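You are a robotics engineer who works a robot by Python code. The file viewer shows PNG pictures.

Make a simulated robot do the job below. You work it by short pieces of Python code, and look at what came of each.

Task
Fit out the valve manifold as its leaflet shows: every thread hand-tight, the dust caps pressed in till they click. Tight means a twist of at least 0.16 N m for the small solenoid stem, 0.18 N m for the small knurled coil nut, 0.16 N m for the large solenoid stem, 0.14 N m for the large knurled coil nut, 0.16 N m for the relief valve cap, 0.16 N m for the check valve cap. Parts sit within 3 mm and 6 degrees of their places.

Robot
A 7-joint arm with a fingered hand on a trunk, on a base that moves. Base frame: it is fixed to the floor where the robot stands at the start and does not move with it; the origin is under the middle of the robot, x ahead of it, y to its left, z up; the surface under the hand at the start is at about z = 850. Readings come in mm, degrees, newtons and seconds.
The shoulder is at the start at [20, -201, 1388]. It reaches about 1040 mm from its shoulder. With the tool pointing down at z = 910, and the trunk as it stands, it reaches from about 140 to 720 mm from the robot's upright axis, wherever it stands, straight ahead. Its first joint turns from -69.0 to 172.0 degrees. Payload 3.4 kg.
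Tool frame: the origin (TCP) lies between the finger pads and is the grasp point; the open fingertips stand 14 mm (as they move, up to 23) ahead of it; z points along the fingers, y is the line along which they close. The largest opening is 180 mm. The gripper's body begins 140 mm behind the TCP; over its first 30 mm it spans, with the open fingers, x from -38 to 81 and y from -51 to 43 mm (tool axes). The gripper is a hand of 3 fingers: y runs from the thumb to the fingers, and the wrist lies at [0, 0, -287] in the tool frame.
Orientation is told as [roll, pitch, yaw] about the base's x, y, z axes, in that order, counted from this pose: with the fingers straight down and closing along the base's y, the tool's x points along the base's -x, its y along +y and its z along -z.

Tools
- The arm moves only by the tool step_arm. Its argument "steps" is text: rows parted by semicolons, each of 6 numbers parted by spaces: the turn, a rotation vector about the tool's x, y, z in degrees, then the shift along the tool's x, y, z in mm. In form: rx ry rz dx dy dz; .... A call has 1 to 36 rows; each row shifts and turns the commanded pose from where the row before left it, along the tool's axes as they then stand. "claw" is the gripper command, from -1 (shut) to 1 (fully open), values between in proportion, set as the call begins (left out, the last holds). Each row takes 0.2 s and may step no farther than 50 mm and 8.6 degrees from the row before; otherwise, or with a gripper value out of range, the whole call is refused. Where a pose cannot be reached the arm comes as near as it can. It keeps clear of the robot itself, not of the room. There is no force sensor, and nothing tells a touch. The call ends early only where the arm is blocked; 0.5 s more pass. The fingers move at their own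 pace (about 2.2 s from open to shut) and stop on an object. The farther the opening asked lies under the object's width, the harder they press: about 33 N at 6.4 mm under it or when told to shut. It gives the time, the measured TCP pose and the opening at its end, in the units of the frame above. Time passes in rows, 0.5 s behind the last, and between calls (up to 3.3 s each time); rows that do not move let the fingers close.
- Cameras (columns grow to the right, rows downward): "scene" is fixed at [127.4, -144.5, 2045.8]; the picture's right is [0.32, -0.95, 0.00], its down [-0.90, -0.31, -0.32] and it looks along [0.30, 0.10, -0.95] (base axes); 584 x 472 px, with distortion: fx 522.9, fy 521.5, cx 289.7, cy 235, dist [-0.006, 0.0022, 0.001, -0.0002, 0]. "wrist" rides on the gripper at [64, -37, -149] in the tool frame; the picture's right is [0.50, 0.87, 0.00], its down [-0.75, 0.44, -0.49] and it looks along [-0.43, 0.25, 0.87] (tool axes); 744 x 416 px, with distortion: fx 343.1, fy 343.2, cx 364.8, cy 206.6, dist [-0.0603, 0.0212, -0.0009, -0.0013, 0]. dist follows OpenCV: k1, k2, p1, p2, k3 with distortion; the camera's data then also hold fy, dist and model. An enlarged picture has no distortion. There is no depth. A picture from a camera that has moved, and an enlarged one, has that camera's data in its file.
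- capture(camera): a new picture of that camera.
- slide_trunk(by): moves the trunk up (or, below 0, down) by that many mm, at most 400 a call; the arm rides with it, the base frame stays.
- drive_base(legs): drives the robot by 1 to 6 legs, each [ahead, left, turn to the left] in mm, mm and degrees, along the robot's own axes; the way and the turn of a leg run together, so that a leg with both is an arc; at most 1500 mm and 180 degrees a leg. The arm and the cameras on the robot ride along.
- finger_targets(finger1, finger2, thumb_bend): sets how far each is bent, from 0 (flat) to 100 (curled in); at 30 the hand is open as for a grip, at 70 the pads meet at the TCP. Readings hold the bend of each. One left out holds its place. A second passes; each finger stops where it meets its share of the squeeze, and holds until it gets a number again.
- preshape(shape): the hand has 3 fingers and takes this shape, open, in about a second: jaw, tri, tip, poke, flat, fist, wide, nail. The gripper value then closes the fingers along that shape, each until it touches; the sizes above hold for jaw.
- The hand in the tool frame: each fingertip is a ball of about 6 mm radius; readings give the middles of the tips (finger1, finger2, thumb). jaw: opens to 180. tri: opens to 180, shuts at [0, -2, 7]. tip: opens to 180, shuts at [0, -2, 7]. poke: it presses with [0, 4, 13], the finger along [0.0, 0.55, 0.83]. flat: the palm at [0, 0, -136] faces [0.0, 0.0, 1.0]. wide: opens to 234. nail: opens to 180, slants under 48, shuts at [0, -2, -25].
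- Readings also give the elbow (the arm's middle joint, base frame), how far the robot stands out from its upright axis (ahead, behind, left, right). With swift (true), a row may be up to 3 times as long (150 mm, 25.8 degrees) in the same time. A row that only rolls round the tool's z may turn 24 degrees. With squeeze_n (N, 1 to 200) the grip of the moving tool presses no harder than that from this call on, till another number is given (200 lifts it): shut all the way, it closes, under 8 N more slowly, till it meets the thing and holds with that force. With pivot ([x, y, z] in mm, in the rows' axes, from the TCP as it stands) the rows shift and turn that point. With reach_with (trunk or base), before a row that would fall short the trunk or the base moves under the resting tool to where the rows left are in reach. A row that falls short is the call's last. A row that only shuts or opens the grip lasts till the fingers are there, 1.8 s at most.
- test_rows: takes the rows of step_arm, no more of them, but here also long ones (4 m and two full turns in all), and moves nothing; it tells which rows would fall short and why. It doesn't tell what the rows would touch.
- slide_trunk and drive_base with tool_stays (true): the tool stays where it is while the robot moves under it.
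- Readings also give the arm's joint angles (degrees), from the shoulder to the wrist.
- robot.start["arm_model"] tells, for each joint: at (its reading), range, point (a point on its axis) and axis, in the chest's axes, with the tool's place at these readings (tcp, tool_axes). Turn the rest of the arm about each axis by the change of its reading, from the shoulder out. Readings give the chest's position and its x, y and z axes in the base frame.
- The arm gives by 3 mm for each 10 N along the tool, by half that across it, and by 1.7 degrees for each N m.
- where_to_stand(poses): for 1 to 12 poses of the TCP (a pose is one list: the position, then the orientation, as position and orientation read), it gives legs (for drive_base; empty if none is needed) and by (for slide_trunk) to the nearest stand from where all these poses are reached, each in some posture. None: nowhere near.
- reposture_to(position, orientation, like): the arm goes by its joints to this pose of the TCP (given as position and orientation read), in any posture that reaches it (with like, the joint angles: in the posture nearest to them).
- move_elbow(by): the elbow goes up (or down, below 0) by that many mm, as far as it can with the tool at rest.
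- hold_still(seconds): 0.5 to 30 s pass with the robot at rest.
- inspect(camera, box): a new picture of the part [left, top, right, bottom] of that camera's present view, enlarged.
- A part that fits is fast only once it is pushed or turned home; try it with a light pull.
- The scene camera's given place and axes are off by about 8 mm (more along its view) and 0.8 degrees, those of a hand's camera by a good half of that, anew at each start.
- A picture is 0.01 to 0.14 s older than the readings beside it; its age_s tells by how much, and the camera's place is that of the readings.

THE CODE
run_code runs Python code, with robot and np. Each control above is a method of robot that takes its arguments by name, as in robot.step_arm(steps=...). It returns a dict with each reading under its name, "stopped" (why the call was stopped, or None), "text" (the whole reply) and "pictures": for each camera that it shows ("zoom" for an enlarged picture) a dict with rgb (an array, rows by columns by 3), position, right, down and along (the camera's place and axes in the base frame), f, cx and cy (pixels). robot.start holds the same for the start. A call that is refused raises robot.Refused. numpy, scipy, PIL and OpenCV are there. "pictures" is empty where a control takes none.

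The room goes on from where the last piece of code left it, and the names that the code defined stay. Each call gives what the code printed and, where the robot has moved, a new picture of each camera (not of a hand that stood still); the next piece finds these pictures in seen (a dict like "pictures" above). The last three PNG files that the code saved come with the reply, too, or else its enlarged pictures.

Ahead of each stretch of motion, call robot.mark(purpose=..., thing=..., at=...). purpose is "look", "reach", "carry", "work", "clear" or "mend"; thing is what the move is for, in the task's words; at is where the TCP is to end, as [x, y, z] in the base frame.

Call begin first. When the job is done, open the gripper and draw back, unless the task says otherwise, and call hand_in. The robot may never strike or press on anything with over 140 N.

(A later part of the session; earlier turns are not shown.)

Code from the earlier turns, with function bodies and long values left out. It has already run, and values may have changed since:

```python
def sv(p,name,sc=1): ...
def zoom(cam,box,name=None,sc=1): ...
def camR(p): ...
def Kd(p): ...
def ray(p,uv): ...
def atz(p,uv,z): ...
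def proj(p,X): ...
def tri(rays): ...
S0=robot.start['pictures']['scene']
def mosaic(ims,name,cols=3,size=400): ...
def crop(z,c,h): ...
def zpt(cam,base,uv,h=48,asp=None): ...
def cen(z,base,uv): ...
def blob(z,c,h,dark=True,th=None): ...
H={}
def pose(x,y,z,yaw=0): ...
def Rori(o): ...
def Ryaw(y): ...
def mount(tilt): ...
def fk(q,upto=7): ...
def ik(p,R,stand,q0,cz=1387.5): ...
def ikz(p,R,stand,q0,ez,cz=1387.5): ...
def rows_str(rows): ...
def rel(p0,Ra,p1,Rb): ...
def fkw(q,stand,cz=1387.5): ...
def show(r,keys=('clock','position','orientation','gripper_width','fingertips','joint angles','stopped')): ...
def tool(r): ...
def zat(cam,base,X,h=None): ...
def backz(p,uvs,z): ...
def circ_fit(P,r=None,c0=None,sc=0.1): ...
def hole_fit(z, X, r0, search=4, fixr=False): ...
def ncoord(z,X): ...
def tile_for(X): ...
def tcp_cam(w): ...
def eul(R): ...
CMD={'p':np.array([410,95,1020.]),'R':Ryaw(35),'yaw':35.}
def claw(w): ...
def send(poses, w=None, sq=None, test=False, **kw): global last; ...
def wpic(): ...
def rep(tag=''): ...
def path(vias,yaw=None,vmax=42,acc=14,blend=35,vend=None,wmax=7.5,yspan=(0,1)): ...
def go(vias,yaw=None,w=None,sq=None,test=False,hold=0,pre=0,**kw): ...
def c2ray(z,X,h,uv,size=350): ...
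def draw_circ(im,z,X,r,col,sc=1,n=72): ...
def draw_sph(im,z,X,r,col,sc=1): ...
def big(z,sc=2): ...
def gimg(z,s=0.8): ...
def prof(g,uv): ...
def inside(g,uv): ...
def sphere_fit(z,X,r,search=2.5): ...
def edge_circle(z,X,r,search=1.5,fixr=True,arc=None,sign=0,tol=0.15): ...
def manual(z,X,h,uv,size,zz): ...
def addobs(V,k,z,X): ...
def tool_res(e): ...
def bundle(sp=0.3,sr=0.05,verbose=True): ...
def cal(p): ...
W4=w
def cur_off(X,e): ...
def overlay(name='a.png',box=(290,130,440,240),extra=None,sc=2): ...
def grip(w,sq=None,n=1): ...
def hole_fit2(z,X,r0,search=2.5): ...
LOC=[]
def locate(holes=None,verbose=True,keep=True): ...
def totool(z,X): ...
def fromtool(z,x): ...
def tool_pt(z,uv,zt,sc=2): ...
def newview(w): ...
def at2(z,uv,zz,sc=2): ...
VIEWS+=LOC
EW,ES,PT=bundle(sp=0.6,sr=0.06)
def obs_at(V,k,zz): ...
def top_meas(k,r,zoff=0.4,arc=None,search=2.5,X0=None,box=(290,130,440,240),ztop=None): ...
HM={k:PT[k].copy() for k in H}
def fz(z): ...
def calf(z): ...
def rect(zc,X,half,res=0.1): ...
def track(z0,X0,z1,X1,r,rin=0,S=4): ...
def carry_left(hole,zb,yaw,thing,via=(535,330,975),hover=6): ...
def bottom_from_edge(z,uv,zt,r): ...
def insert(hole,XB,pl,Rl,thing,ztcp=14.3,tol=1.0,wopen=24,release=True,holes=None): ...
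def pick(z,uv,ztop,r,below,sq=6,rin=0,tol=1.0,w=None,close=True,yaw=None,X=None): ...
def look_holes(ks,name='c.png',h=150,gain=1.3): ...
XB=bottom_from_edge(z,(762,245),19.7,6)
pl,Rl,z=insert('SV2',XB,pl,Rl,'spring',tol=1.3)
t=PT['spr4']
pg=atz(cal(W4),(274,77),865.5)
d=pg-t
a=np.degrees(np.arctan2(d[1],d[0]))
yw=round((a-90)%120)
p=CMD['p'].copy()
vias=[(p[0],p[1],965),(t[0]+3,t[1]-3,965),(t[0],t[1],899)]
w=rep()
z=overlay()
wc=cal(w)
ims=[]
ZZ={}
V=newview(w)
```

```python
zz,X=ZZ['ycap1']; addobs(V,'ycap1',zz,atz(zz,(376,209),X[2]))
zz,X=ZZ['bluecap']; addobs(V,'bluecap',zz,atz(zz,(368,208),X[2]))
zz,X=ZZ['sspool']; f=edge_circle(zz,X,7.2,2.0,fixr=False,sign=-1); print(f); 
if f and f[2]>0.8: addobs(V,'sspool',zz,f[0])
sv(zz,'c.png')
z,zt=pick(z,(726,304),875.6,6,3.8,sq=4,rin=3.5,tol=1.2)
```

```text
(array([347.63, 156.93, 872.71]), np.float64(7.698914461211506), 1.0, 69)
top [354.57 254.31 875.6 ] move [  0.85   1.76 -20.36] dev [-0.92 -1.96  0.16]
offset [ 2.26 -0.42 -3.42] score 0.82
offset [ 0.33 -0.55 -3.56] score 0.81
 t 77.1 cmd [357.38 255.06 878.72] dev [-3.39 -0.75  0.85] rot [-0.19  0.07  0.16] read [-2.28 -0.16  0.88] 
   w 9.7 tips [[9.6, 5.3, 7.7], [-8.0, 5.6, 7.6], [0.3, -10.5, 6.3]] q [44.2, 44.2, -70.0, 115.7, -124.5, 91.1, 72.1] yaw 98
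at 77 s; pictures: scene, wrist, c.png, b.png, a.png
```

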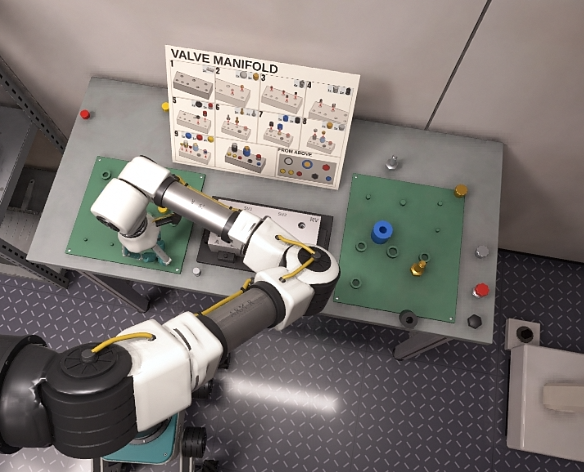

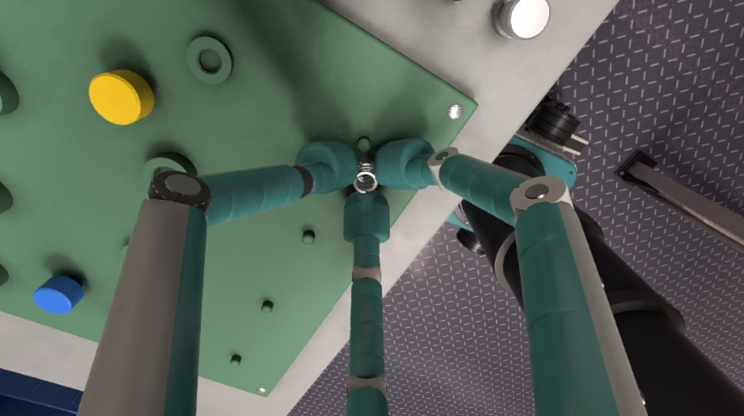

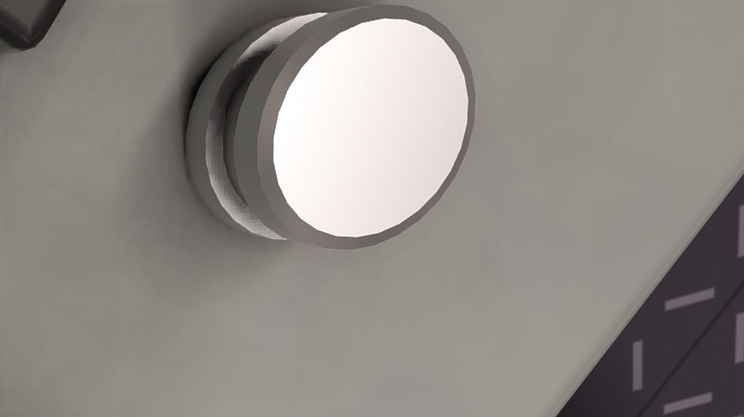

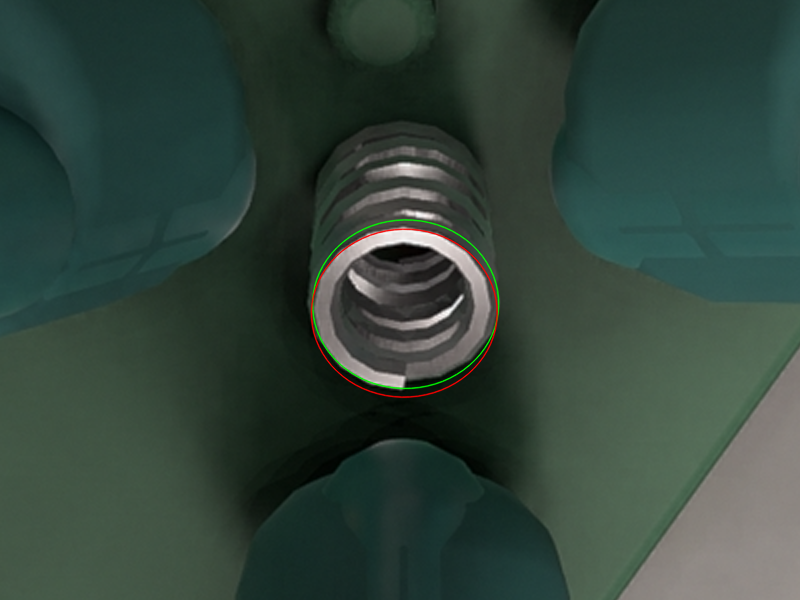

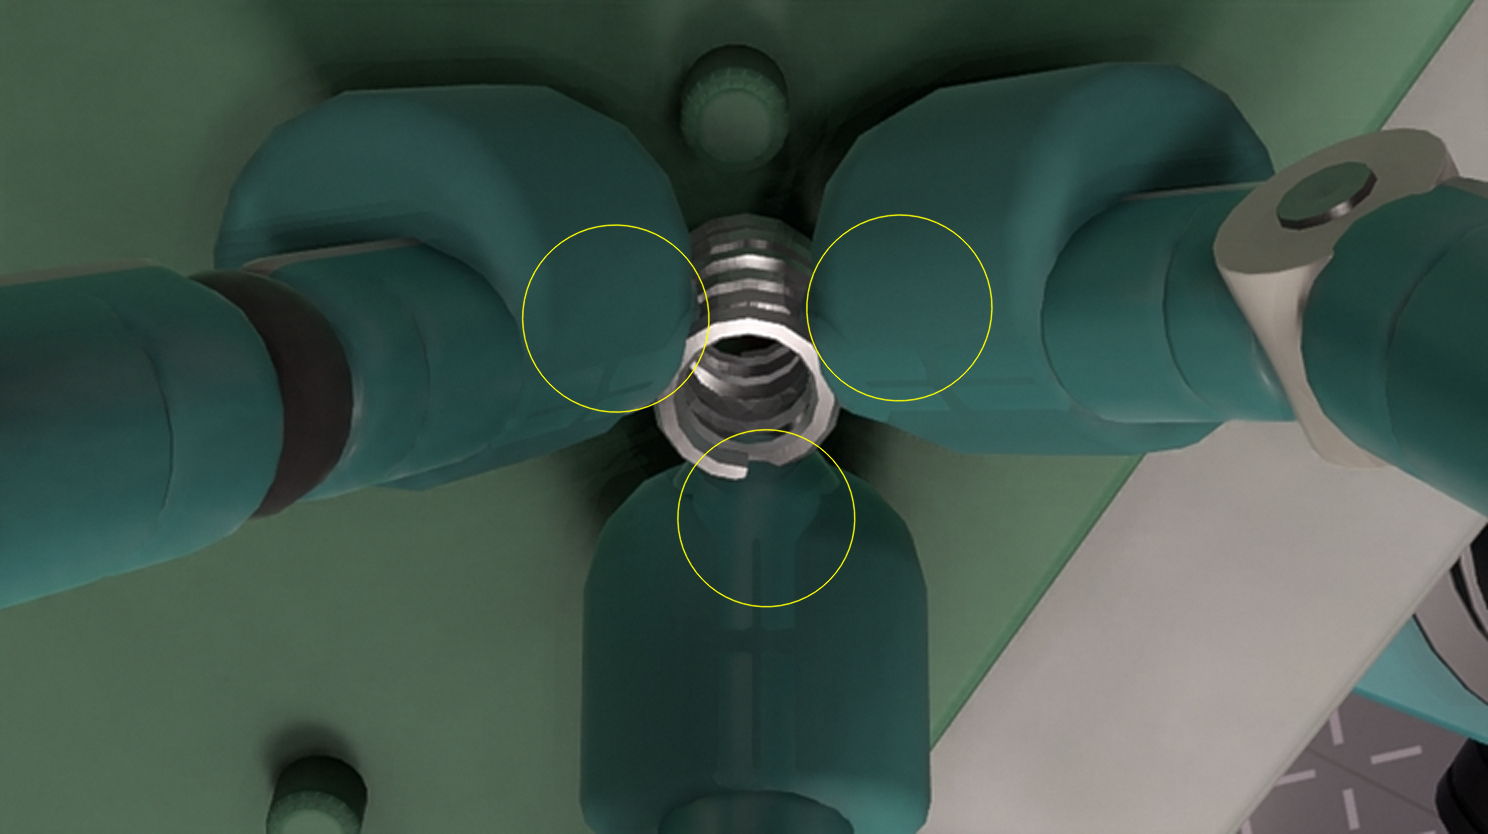

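```python
XB=bottom_from_edge(z,(750,214),20.7,6); print(XB,tool_pt(z,(747,395),4.0))
pl,Rl,z=carry_left('SV1',21,98,'spring',via=None)
```

```text
[ 0.81 -0.71 20.7 ] [ 0.77 -0.97  4.  ]
 t 79.9 cmd [489.87 116.27 949.71] dev [-1.92  0.87  0.  ] rot [-0.11  0.15  0.  ] read [ 0.83  0.03 -0.11] 
   w 9.8 tips [[9.6, 5.3, 7.7], [-8.0, 5.6, 7.6], [0.3, -10.5, 6.3]] q [49.9, 61.7, -61.1, 105.0, -109.5, 87.6, 45.8] yaw 98
locate {'A': 90, 'P': 90, 'SV2': 71} corr [ 1.19 -0.54 -0.22  0.01  0.    0.09] sd [0.09 0.08 0.18] cost 1.1 
   true-cmd [-0.73  0.33 -0.22] rot [-0.1   0.15  0.09]
at 80 s; pictures: scene, wrist, a.png
```

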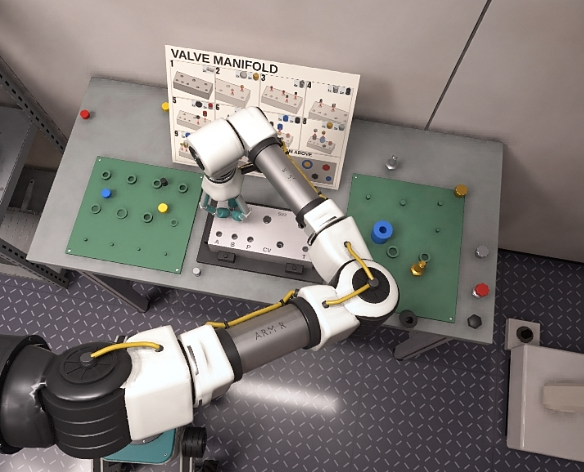

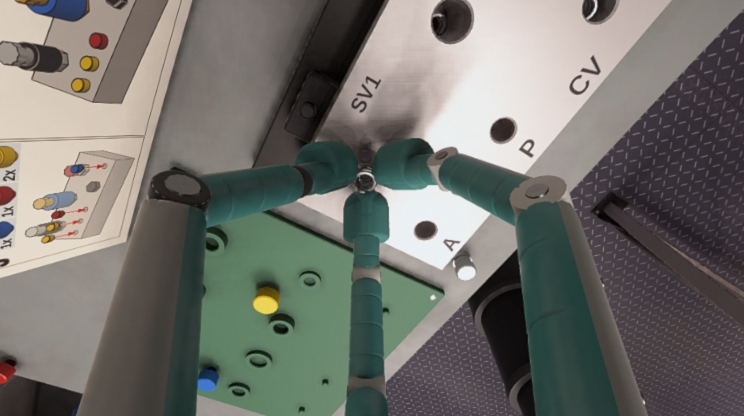

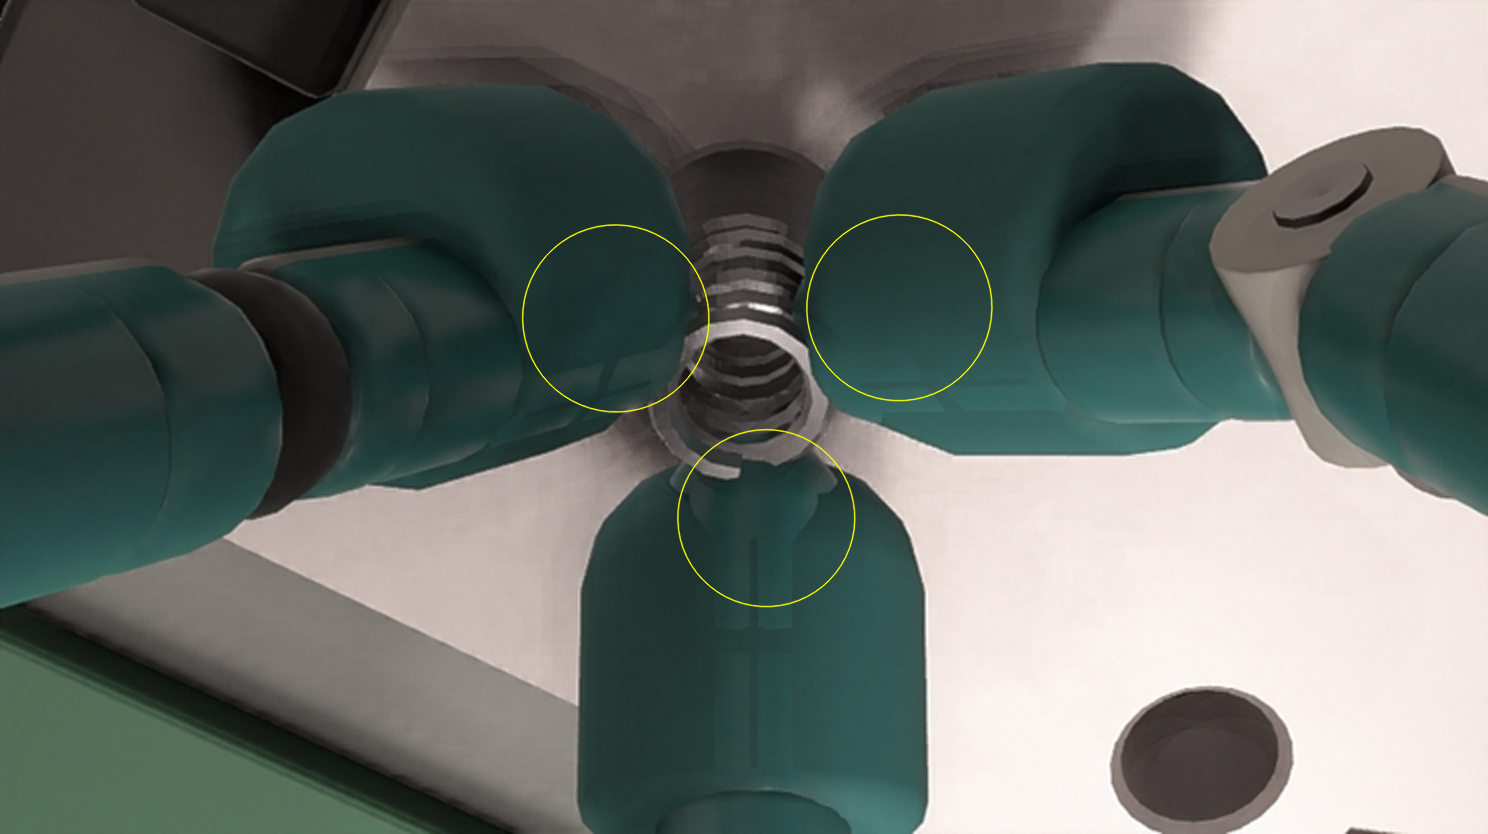

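```python
look_holes(['SV2'],gain=1.6,h=190)
XB=bottom_from_edge(z,(743,214),20.7,6); print(XB,tool_pt(z,(740,396),4.0))
pl,Rl,z=insert('SV1',XB,pl,Rl,'spring',tol=1.3)
look_holes(['SV2','SV1'],gain=1.6,h=190)
```

```text
[ 0.57 -1.13 20.7 ] [ 0.49 -1.33  4.  ]
move [  0.21  -0.51 -12.59]
locate {'A': 90, 'P': 90, 'SV2': 73} corr [-0.79 -0.18 -1.1  -0.01  0.    0.04] sd [0.08 0.06 0.17] cost 1.0 
   true-cmd [-0.41  0.23  0.04] rot [-0.05  0.01  0.1 ]
err [ 0.19  0.   -6.25] tcp above top 14.452318317529603
 t 82.1 cmd [490.09 115.76 937.11] dev [0.39 0.28 1.03] rot [-0.05  0.    0.05] read [0.11 0.44 0.89] 
   w 22.2 tips [[14.9, 8.4, 8.4], [-16.0, 8.5, 7.1], [0.5, -18.2, 7.3]] q [48.9, 61.4, -61.6, 104.2, -110.4, 86.3, 45.4] yaw 98
at 82 s; pictures: scene, wrist, b.png, a.png, c.png
```

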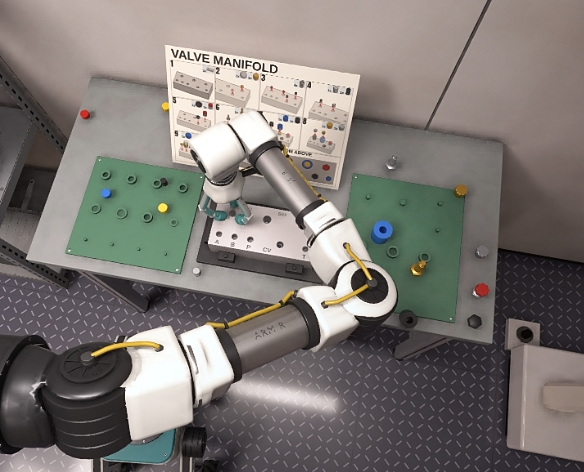

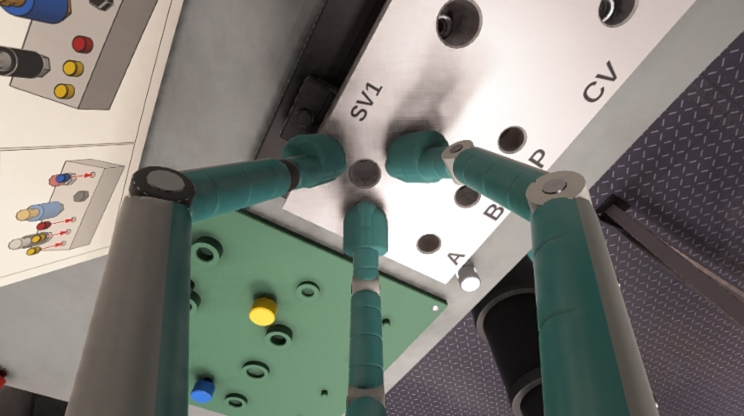

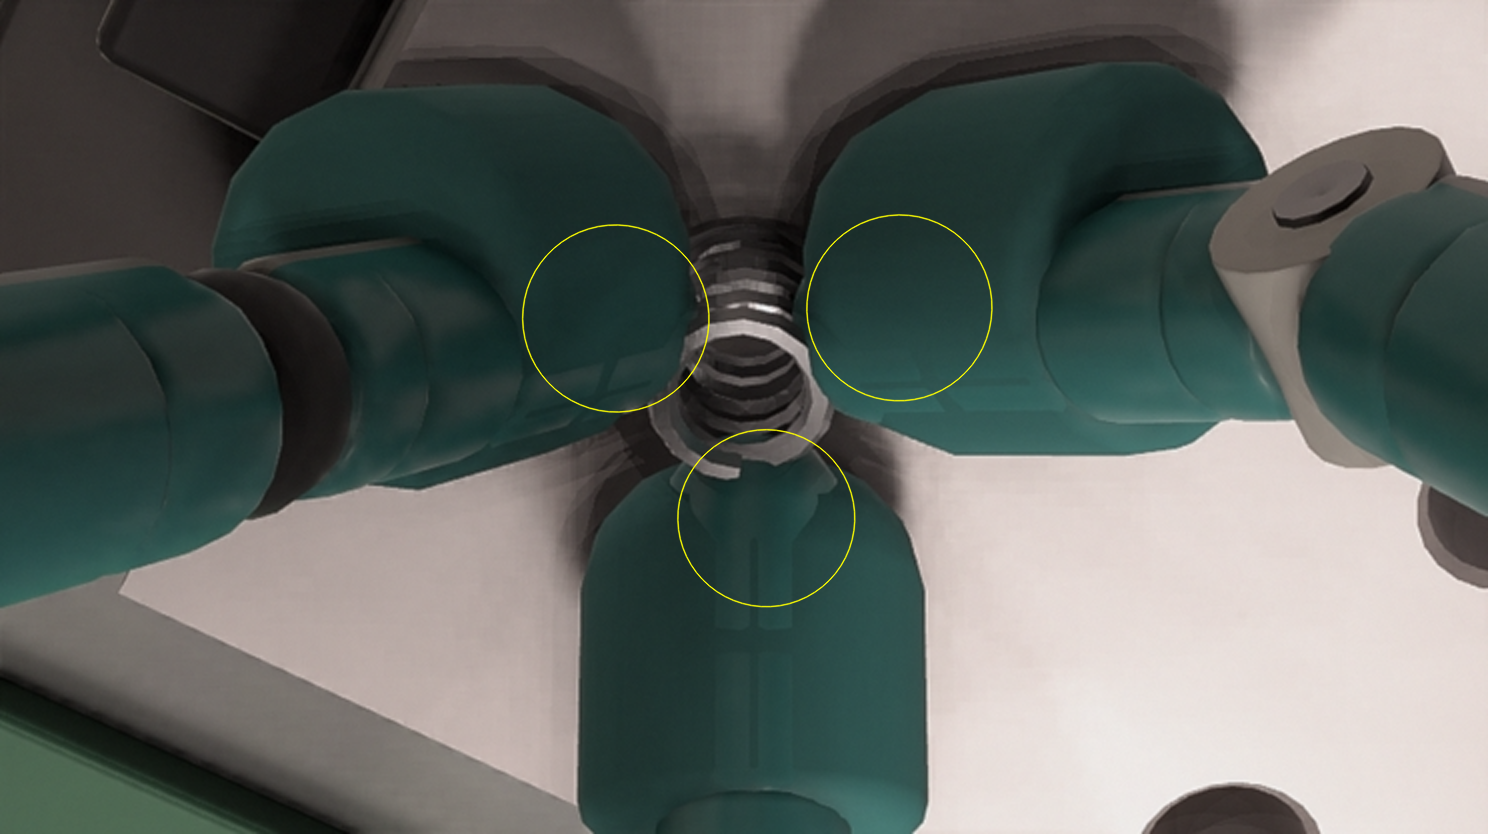

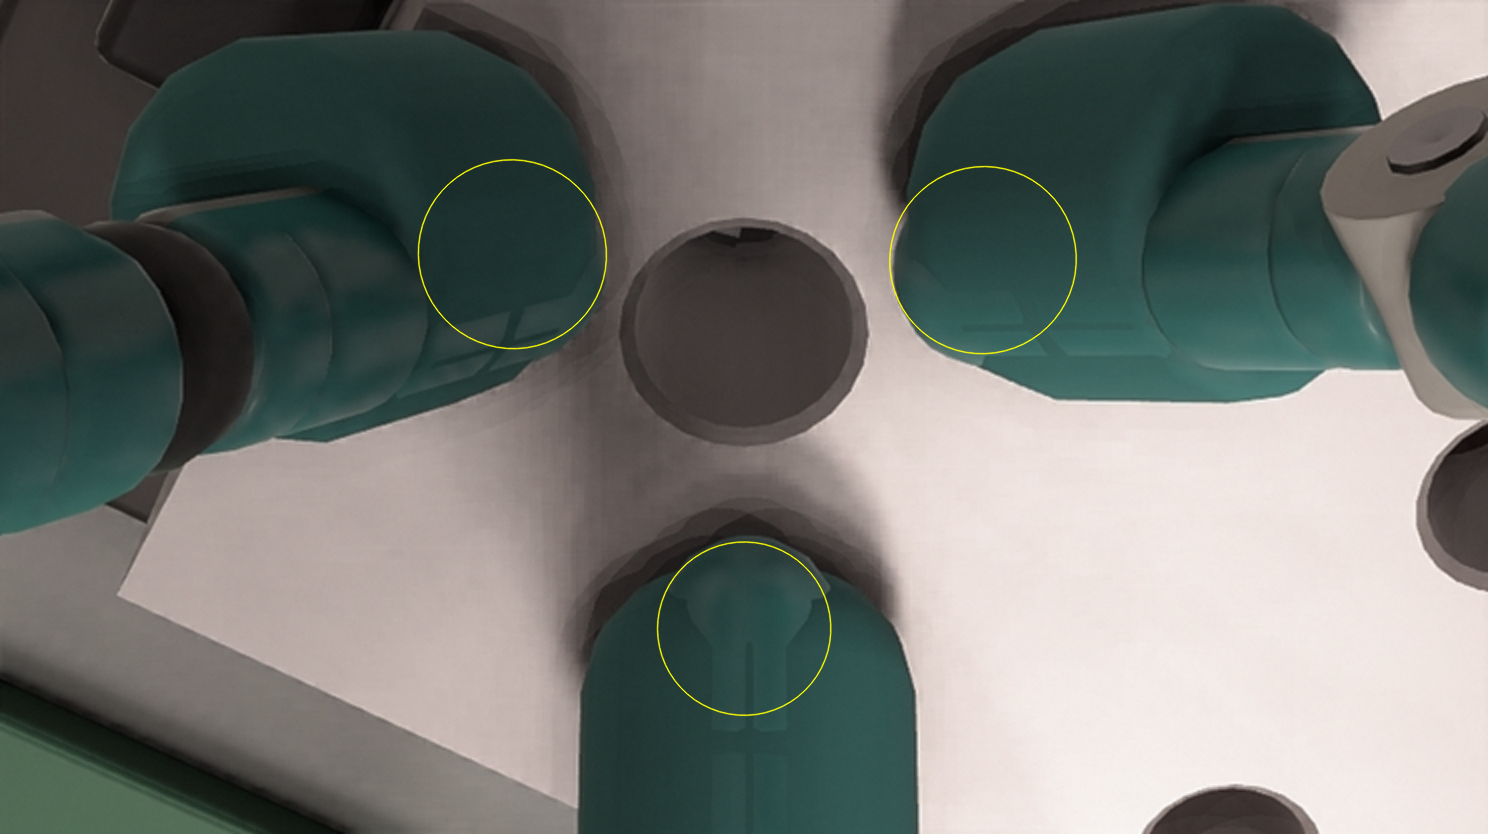

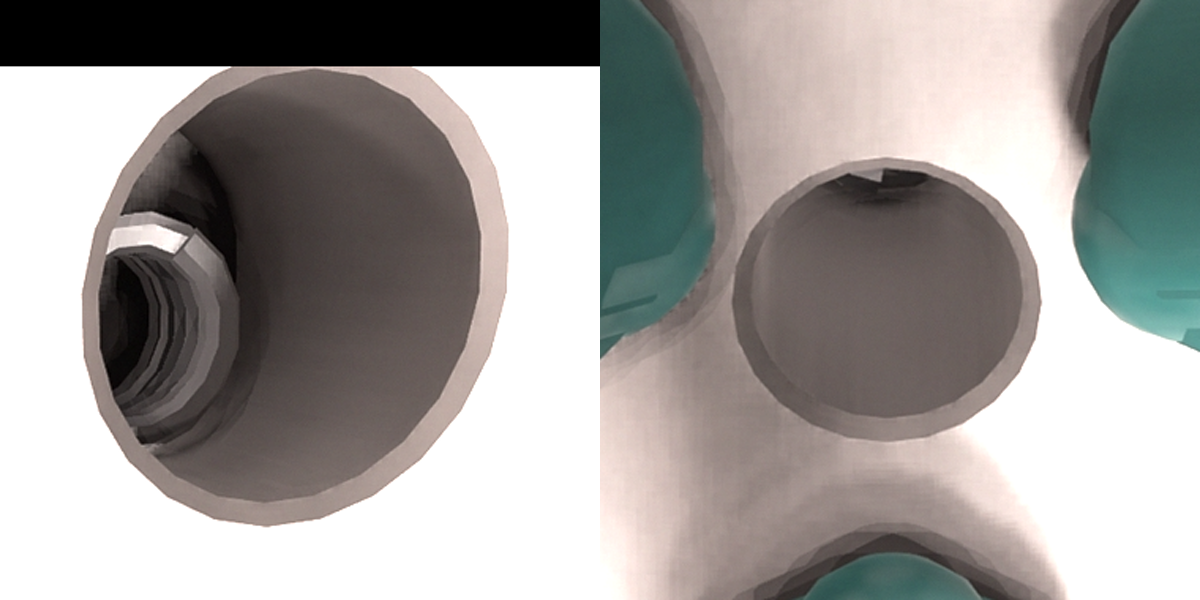

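```python
VIEWS+=[v for v in LOC if len(v['obs'])>=3]; LOC.clear()
EW,ES,PT=bundle(sp=0.6,sr=0.06,verbose=False); print(EW,ES)
HM={k:PT[k].copy() for k in H}; ZT=float(np.mean([v[2] for v in HM.values()]))
for k in HM: HM[k][2]=ZT
for k in PT: print(k,PT[k])
t=PT['bspool']; rg=atz(cal(S0),(160.5,184),869.5); d=rg-t; print(rg,np.hypot(*d[:2]),np.degrees(np.arctan2(d[1],d[0])))
p=CMD['p'].copy()
robot.mark(purpose='reach',thing='black spool',at=[float(t[0]),float(t[1]),884])
go([(p[0],p[1],962),(t[0]-4,t[1]-4,962),(t[0],t[1],904)],28,w=27,blend=45,acc=12,vend=7,yspan=(0,0.8))
w=rep(); z=overlay()
```

```text
[-1.05  0.22  2.04  0.07  0.12 -0.08] [-2.64  1.16  4.44  0.12  0.2  -0.02]
A [434.47 127.37 922.68]
B [439.71  91.72 922.68]
CV [454.95 -11.19 922.68]
P [444.99  56.1  922.68]
RV [514.21 -42.86 922.68]
SV1 [490.82 115.46 922.68]
SV2 [502.53  36.28 922.68]
T [463.41 -68.56 922.68]
ball [339.6  302.26 865.75]
bluecap [457.18 435.14 878.  ]
bspool [531.4  315.29 880.76]
poppet [623.13 421.72 869.08]
redcap [643.26 585.72 870.19]
spr1 [610.62 453.46 867.45]
spr2 [600.08 371.55 867.88]
spr3 [497.1  243.53 875.83]
spr4 [354.63 254.21 875.87]
sspool [347.56 156.8  872.34]
ycap1 [465.95 289.91 877.83]
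ycap2 [731.05 396.41 869.02]
[523.37 321.71 869.5 ] 10.277255860948049 141.36909937015972
 t 85.1 cmd [531.4  315.29 904.  ] dev [-0.54 -0.21  0.08] rot [0.12 0.36 0.02] read [ 0.3   0.01 -0.5 ] 
   w 26.2 tips [[17.4, 10.2, 7.8], [-16.7, 9.3, 8.4], [0.3, -20.4, 6.7]] q [51.4, 30.1, -59.2, 84.2, -123.5, 94.3, 120.4] yaw 28
at 85 s; pictures: scene, wrist, a.png
```

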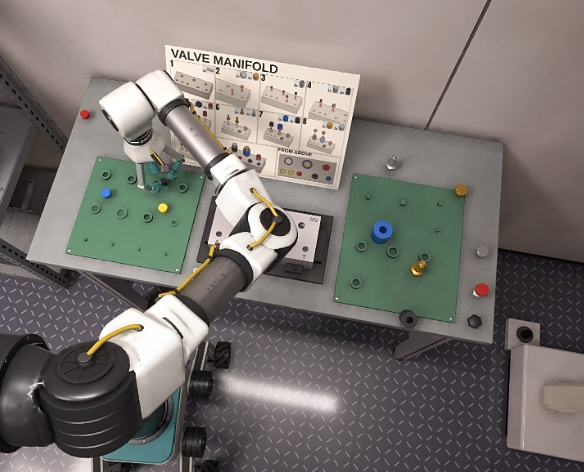

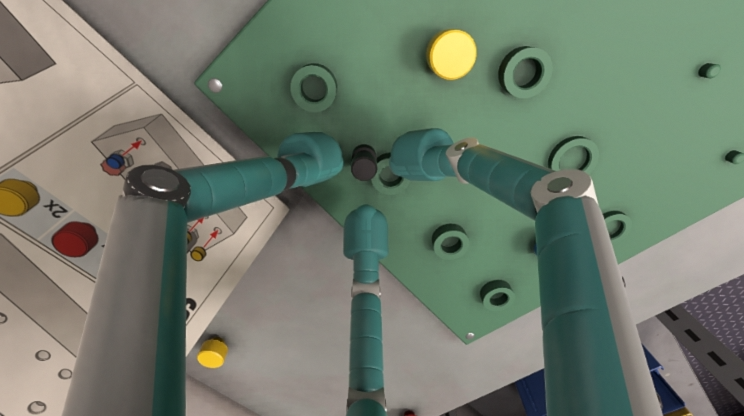

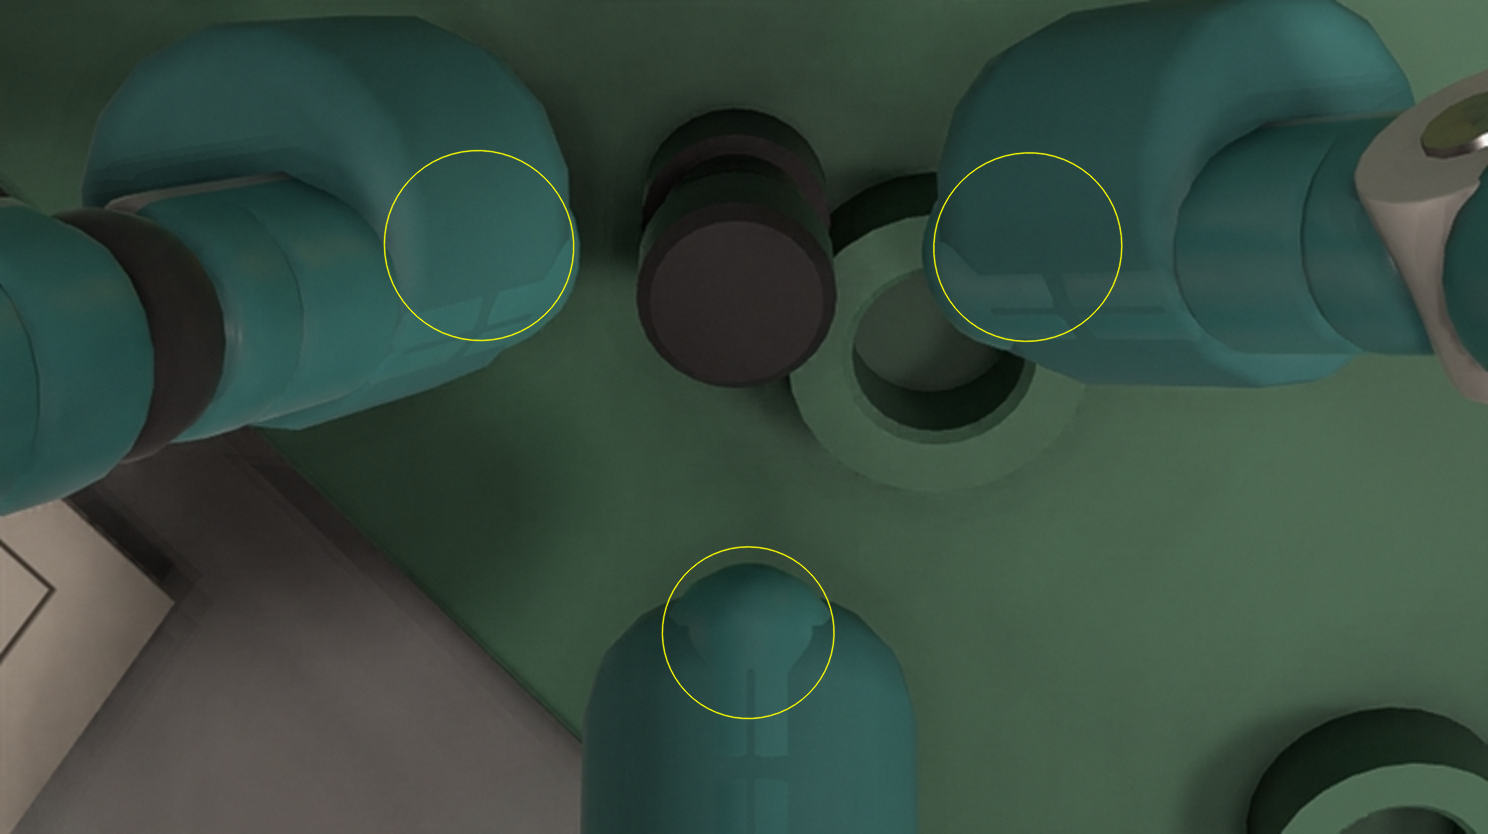

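```python
z,zt=pick(z,(737,299),880.8,7.1,4.2,sq=5,tol=1.2)
```

```text
top [531.74 314.75 880.8 ] move [  0.88  -0.33 -20.26] dev [-0.54 -0.21 -0.14]
offset [ 0.58 -0.51 -2.83] score 0.88
 t 87.4 cmd [532.06 314.88 883.67] dev [-1.52  1.3   0.08] rot [0.04 0.3  0.01] read [-0.66  1.62 -0.27] 
   w 11.2 tips [[9.6, 5.2, 7.0], [-9.8, 6.0, 7.8], [-0.3, -12.1, 6.6]] q [50.2, 29.7, -59.8, 82.5, -124.5, 92.2, 119.6] yaw 28
at 87 s; pictures: scene, wrist, b.png, a.png
```

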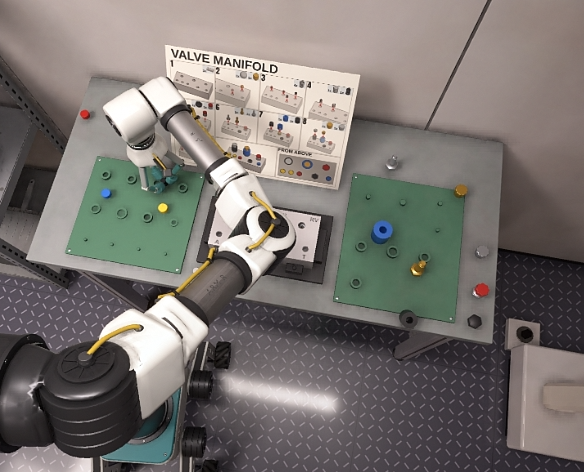

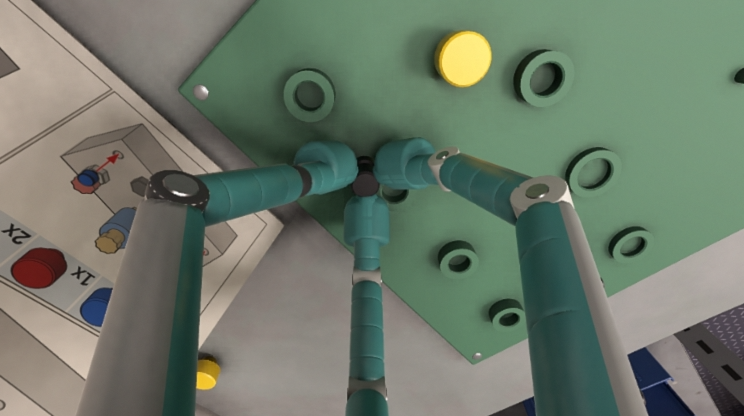

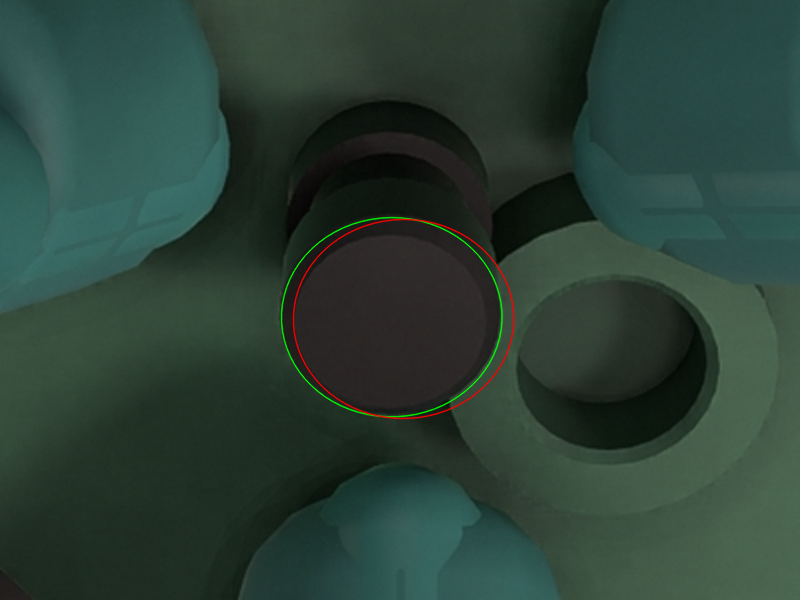

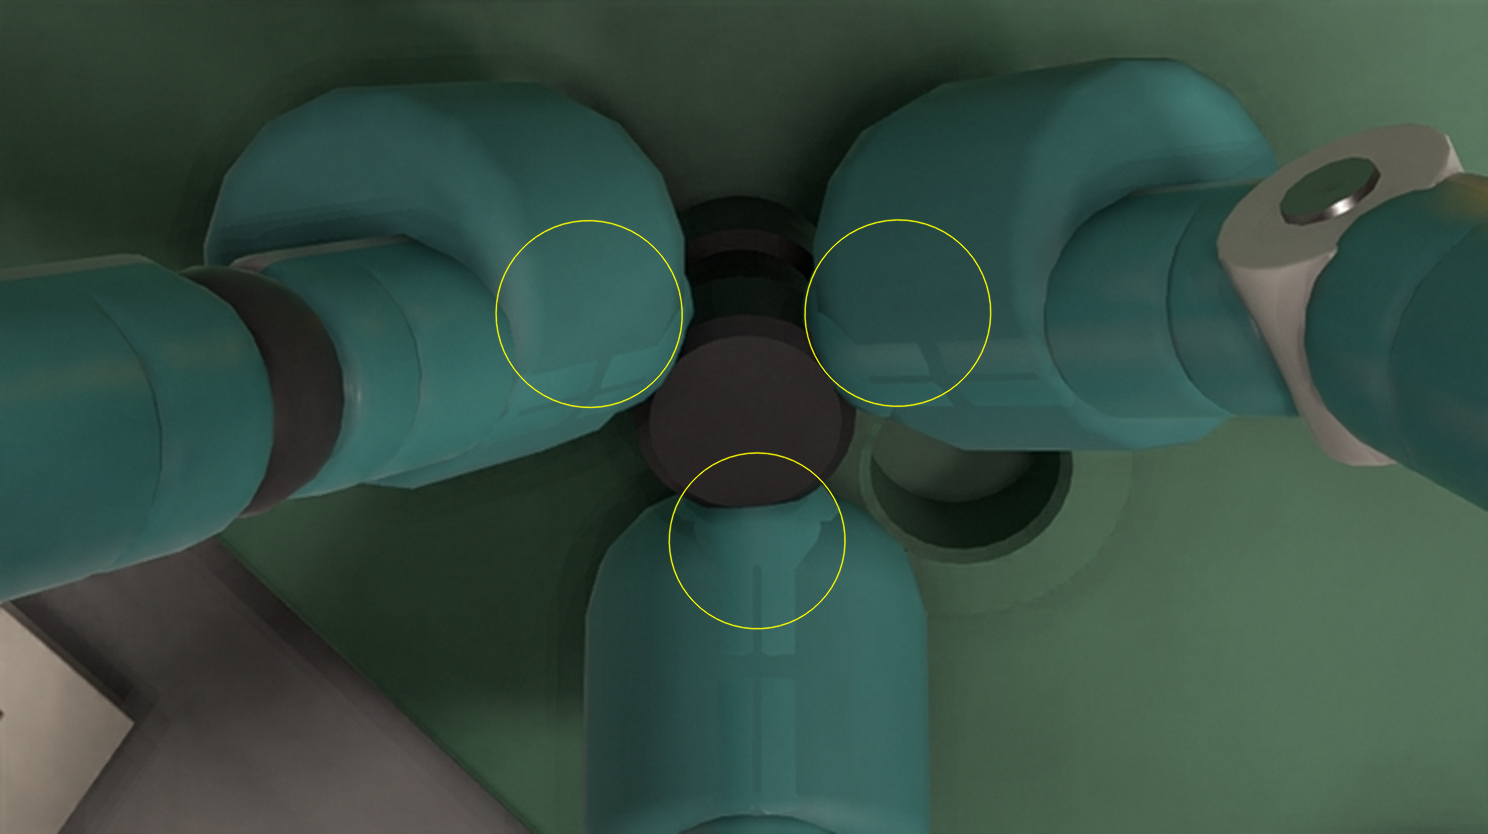

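```python
xt=tool_pt(z,(742,420),2.8); print(xt)
for zz_ in (22,23,24,25): print(zz_,bottom_from_edge(z,(740,200),zz_,7.1))
ZB=23.8
XB=bottom_from_edge(z,(741,196),ZB,7.1); print(XB,tool_pt(z,(745,421),2.8))
pl,Rl,z=carry_left('SV1',24.8,60,'black spool',via=None,hover=4)
```

```text
[-0.34 -0.66  2.8 ]
22 [ 0.05 -1.04 22.  ]
23 [-0.29 -0.85 23.  ]
24 [-0.62 -0.65 24.  ]
25 [-0.95 -0.46 25.  ]
[-0.26 -0.78 23.8 ] [-0.31 -0.46  2.8 ]
 t 90.2 cmd [490.01 115.63 951.48] dev [-1.55 -0.51  0.22] rot [-0.15  0.08 -0.05] read [-1.21 -0.83 -0.28] 
   w 11.4 tips [[9.6, 5.2, 7.0], [-9.8, 6.0, 7.8], [-0.3, -12.1, 6.6]] q [46.1, 61.1, -55.9, 105.5, -110.8, 89.9, 83.2] yaw 60
locate {'P': 90, 'B': 90} corr [-0.34 -0.16  0.41 -0.    0.   -0.01] sd [0.15 0.12 0.44] cost 0.2 
   true-cmd [-1.88 -0.66  0.63] rot [-0.15  0.08 -0.05]
at 90 s; pictures: scene, wrist, a.png
```

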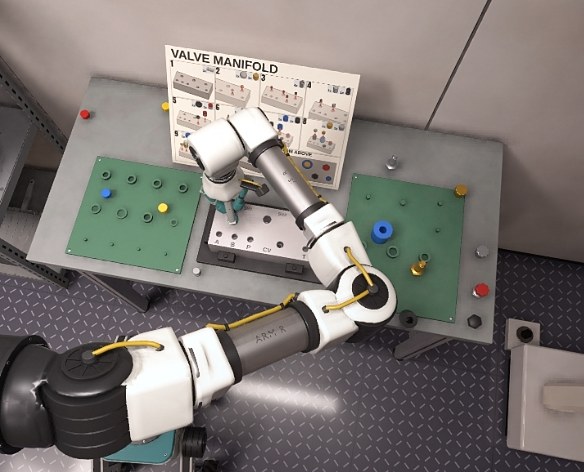

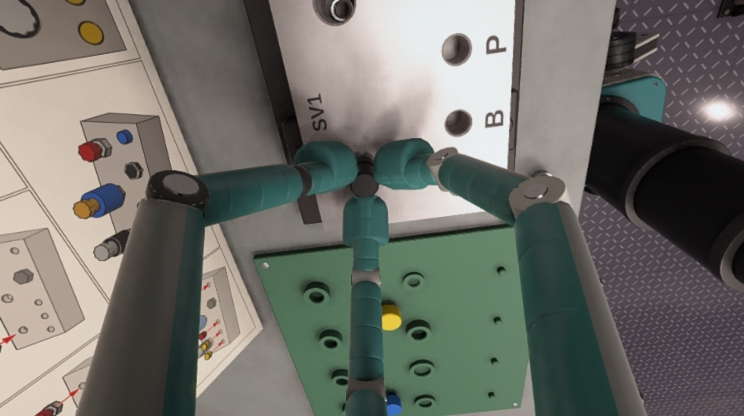

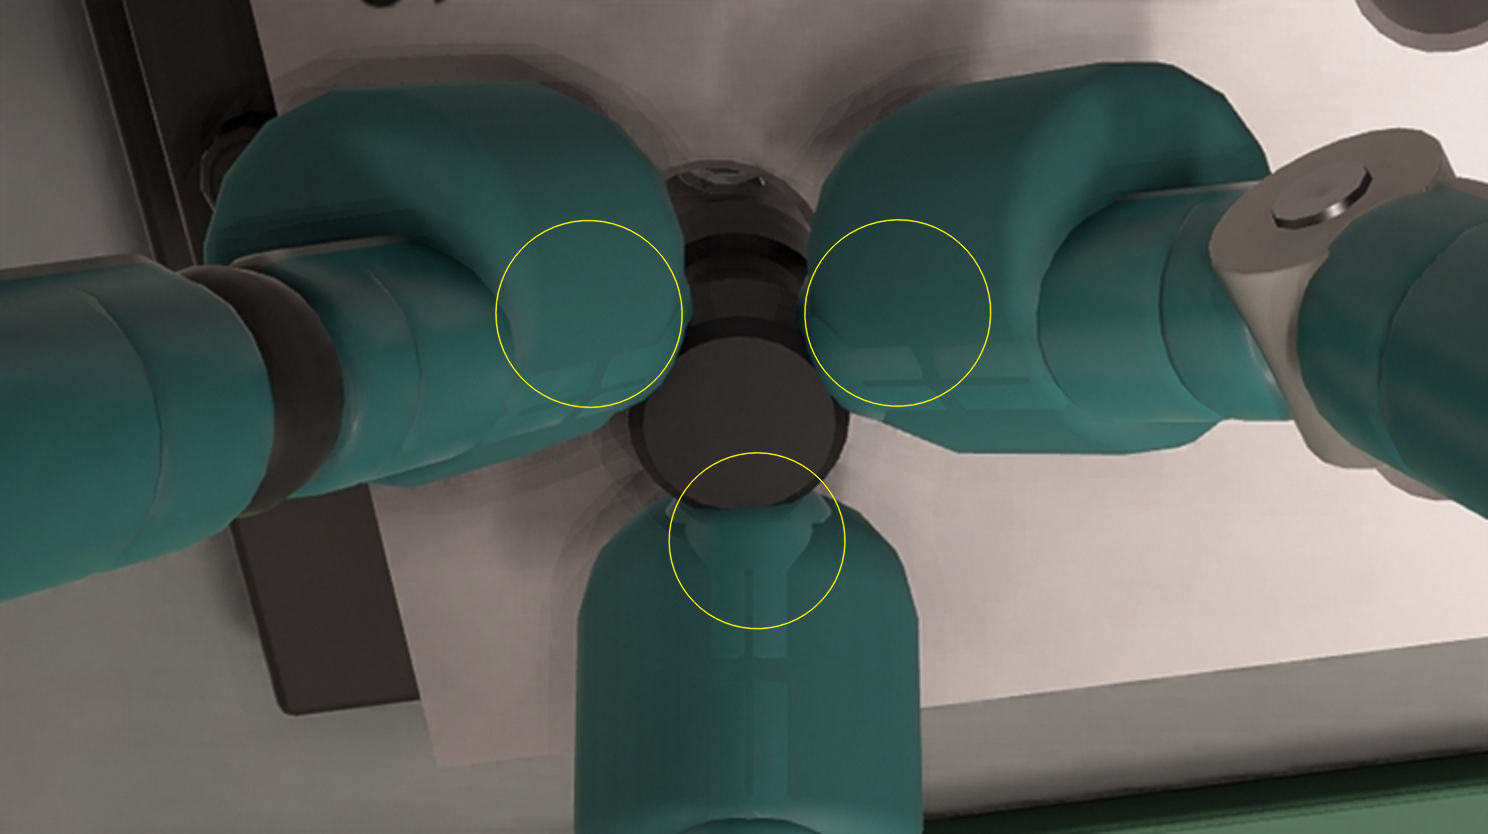

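```python
XB=bottom_from_edge(z,(738,200),ZB,7.1); print(XB,tool_pt(z,(739,423),2.8))
def to_mouth(hole,XB,pl,Rl,zb,gap=0.5,holes=None):
    d=HM[hole]-(pl+Rl@XB); d[2]=ZT+zb+gap-pl[2]; dev=pl-CMD['p']; d[:2]+=0.25*dev[:2]; print('move',d)
    go([CMD['p']+d],vmax=3,acc=3)
    pl,Rl=locate(holes); e=pl+Rl@XB-HM[hole]; print('err',e); return pl,Rl,e
pl,Rl,e=to_mouth('SV1',XB,pl,Rl,24.8); z=overlay('c.png')
def insert2(hole,XB,pl,Rl,thing,ztcp=14.5,tol=1.0,wopen=26,release=True,holes=None):
    d=HM[hole]-(pl+Rl@XB); d[2]=ZT+ztcp-pl[2]; print('move',d)
    p=CMD['p'].copy(); go([p+[d[0],d[1],-1.5],p+d],vmax=3.5,acc=3,vend=3,blend=1)
    pl,Rl=locate(holes); e=pl+Rl@XB-HM[hole]; print('err',e,'tcp above top',pl[2]-ZT)
    z=overlay('b.png'); rep(); return pl,Rl,z
if np.hypot(*e[:2])<1.5: pl,Rl,z=insert2('SV1',XB,pl,Rl,'black spool')
```

```text
[-0.62 -0.82 23.8 ] [-0.62 -0.73  2.8 ]
move [ 1.23  0.28 -4.13]
locate {'P': 90, 'B': 90} corr [ 0.51 -0.1   0.31 -0.    0.   -0.01] sd [0.15 0.11 0.43] cost 0.2 
   true-cmd [-1.24  0.01 -0.23] rot [-0.23  0.08 -0.01]
err [0.17 0.47 0.63]
move [-0.17 -0.47 -9.94]
locate {'P': 90, 'B': 90} corr [-0.73  0.93 -0.31 -0.   -0.   -0.03] sd [0.15 0.11 0.42] cost 0.8 
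   true-cmd [-1.24  0.59  0.07] rot [-0.24  0.11  0.02]
err [-0.01  0.58 -9.  ] tcp above top 14.800694098826966
 t 92.3 cmd [491.07 115.43 937.41] dev [-0.51 -0.34  0.38] rot [-0.24  0.11  0.05] read [-0.57  0.57 -0.41] 
   w 11.4 tips [[9.6, 5.2, 7.0], [-9.8, 6.0, 7.8], [-0.3, -12.1, 6.6]] q [45.2, 60.3, -56.5, 104.3, -112.0, 88.6, 82.8] yaw 60
at 92 s; pictures: scene, wrist, c.png, b.png
```

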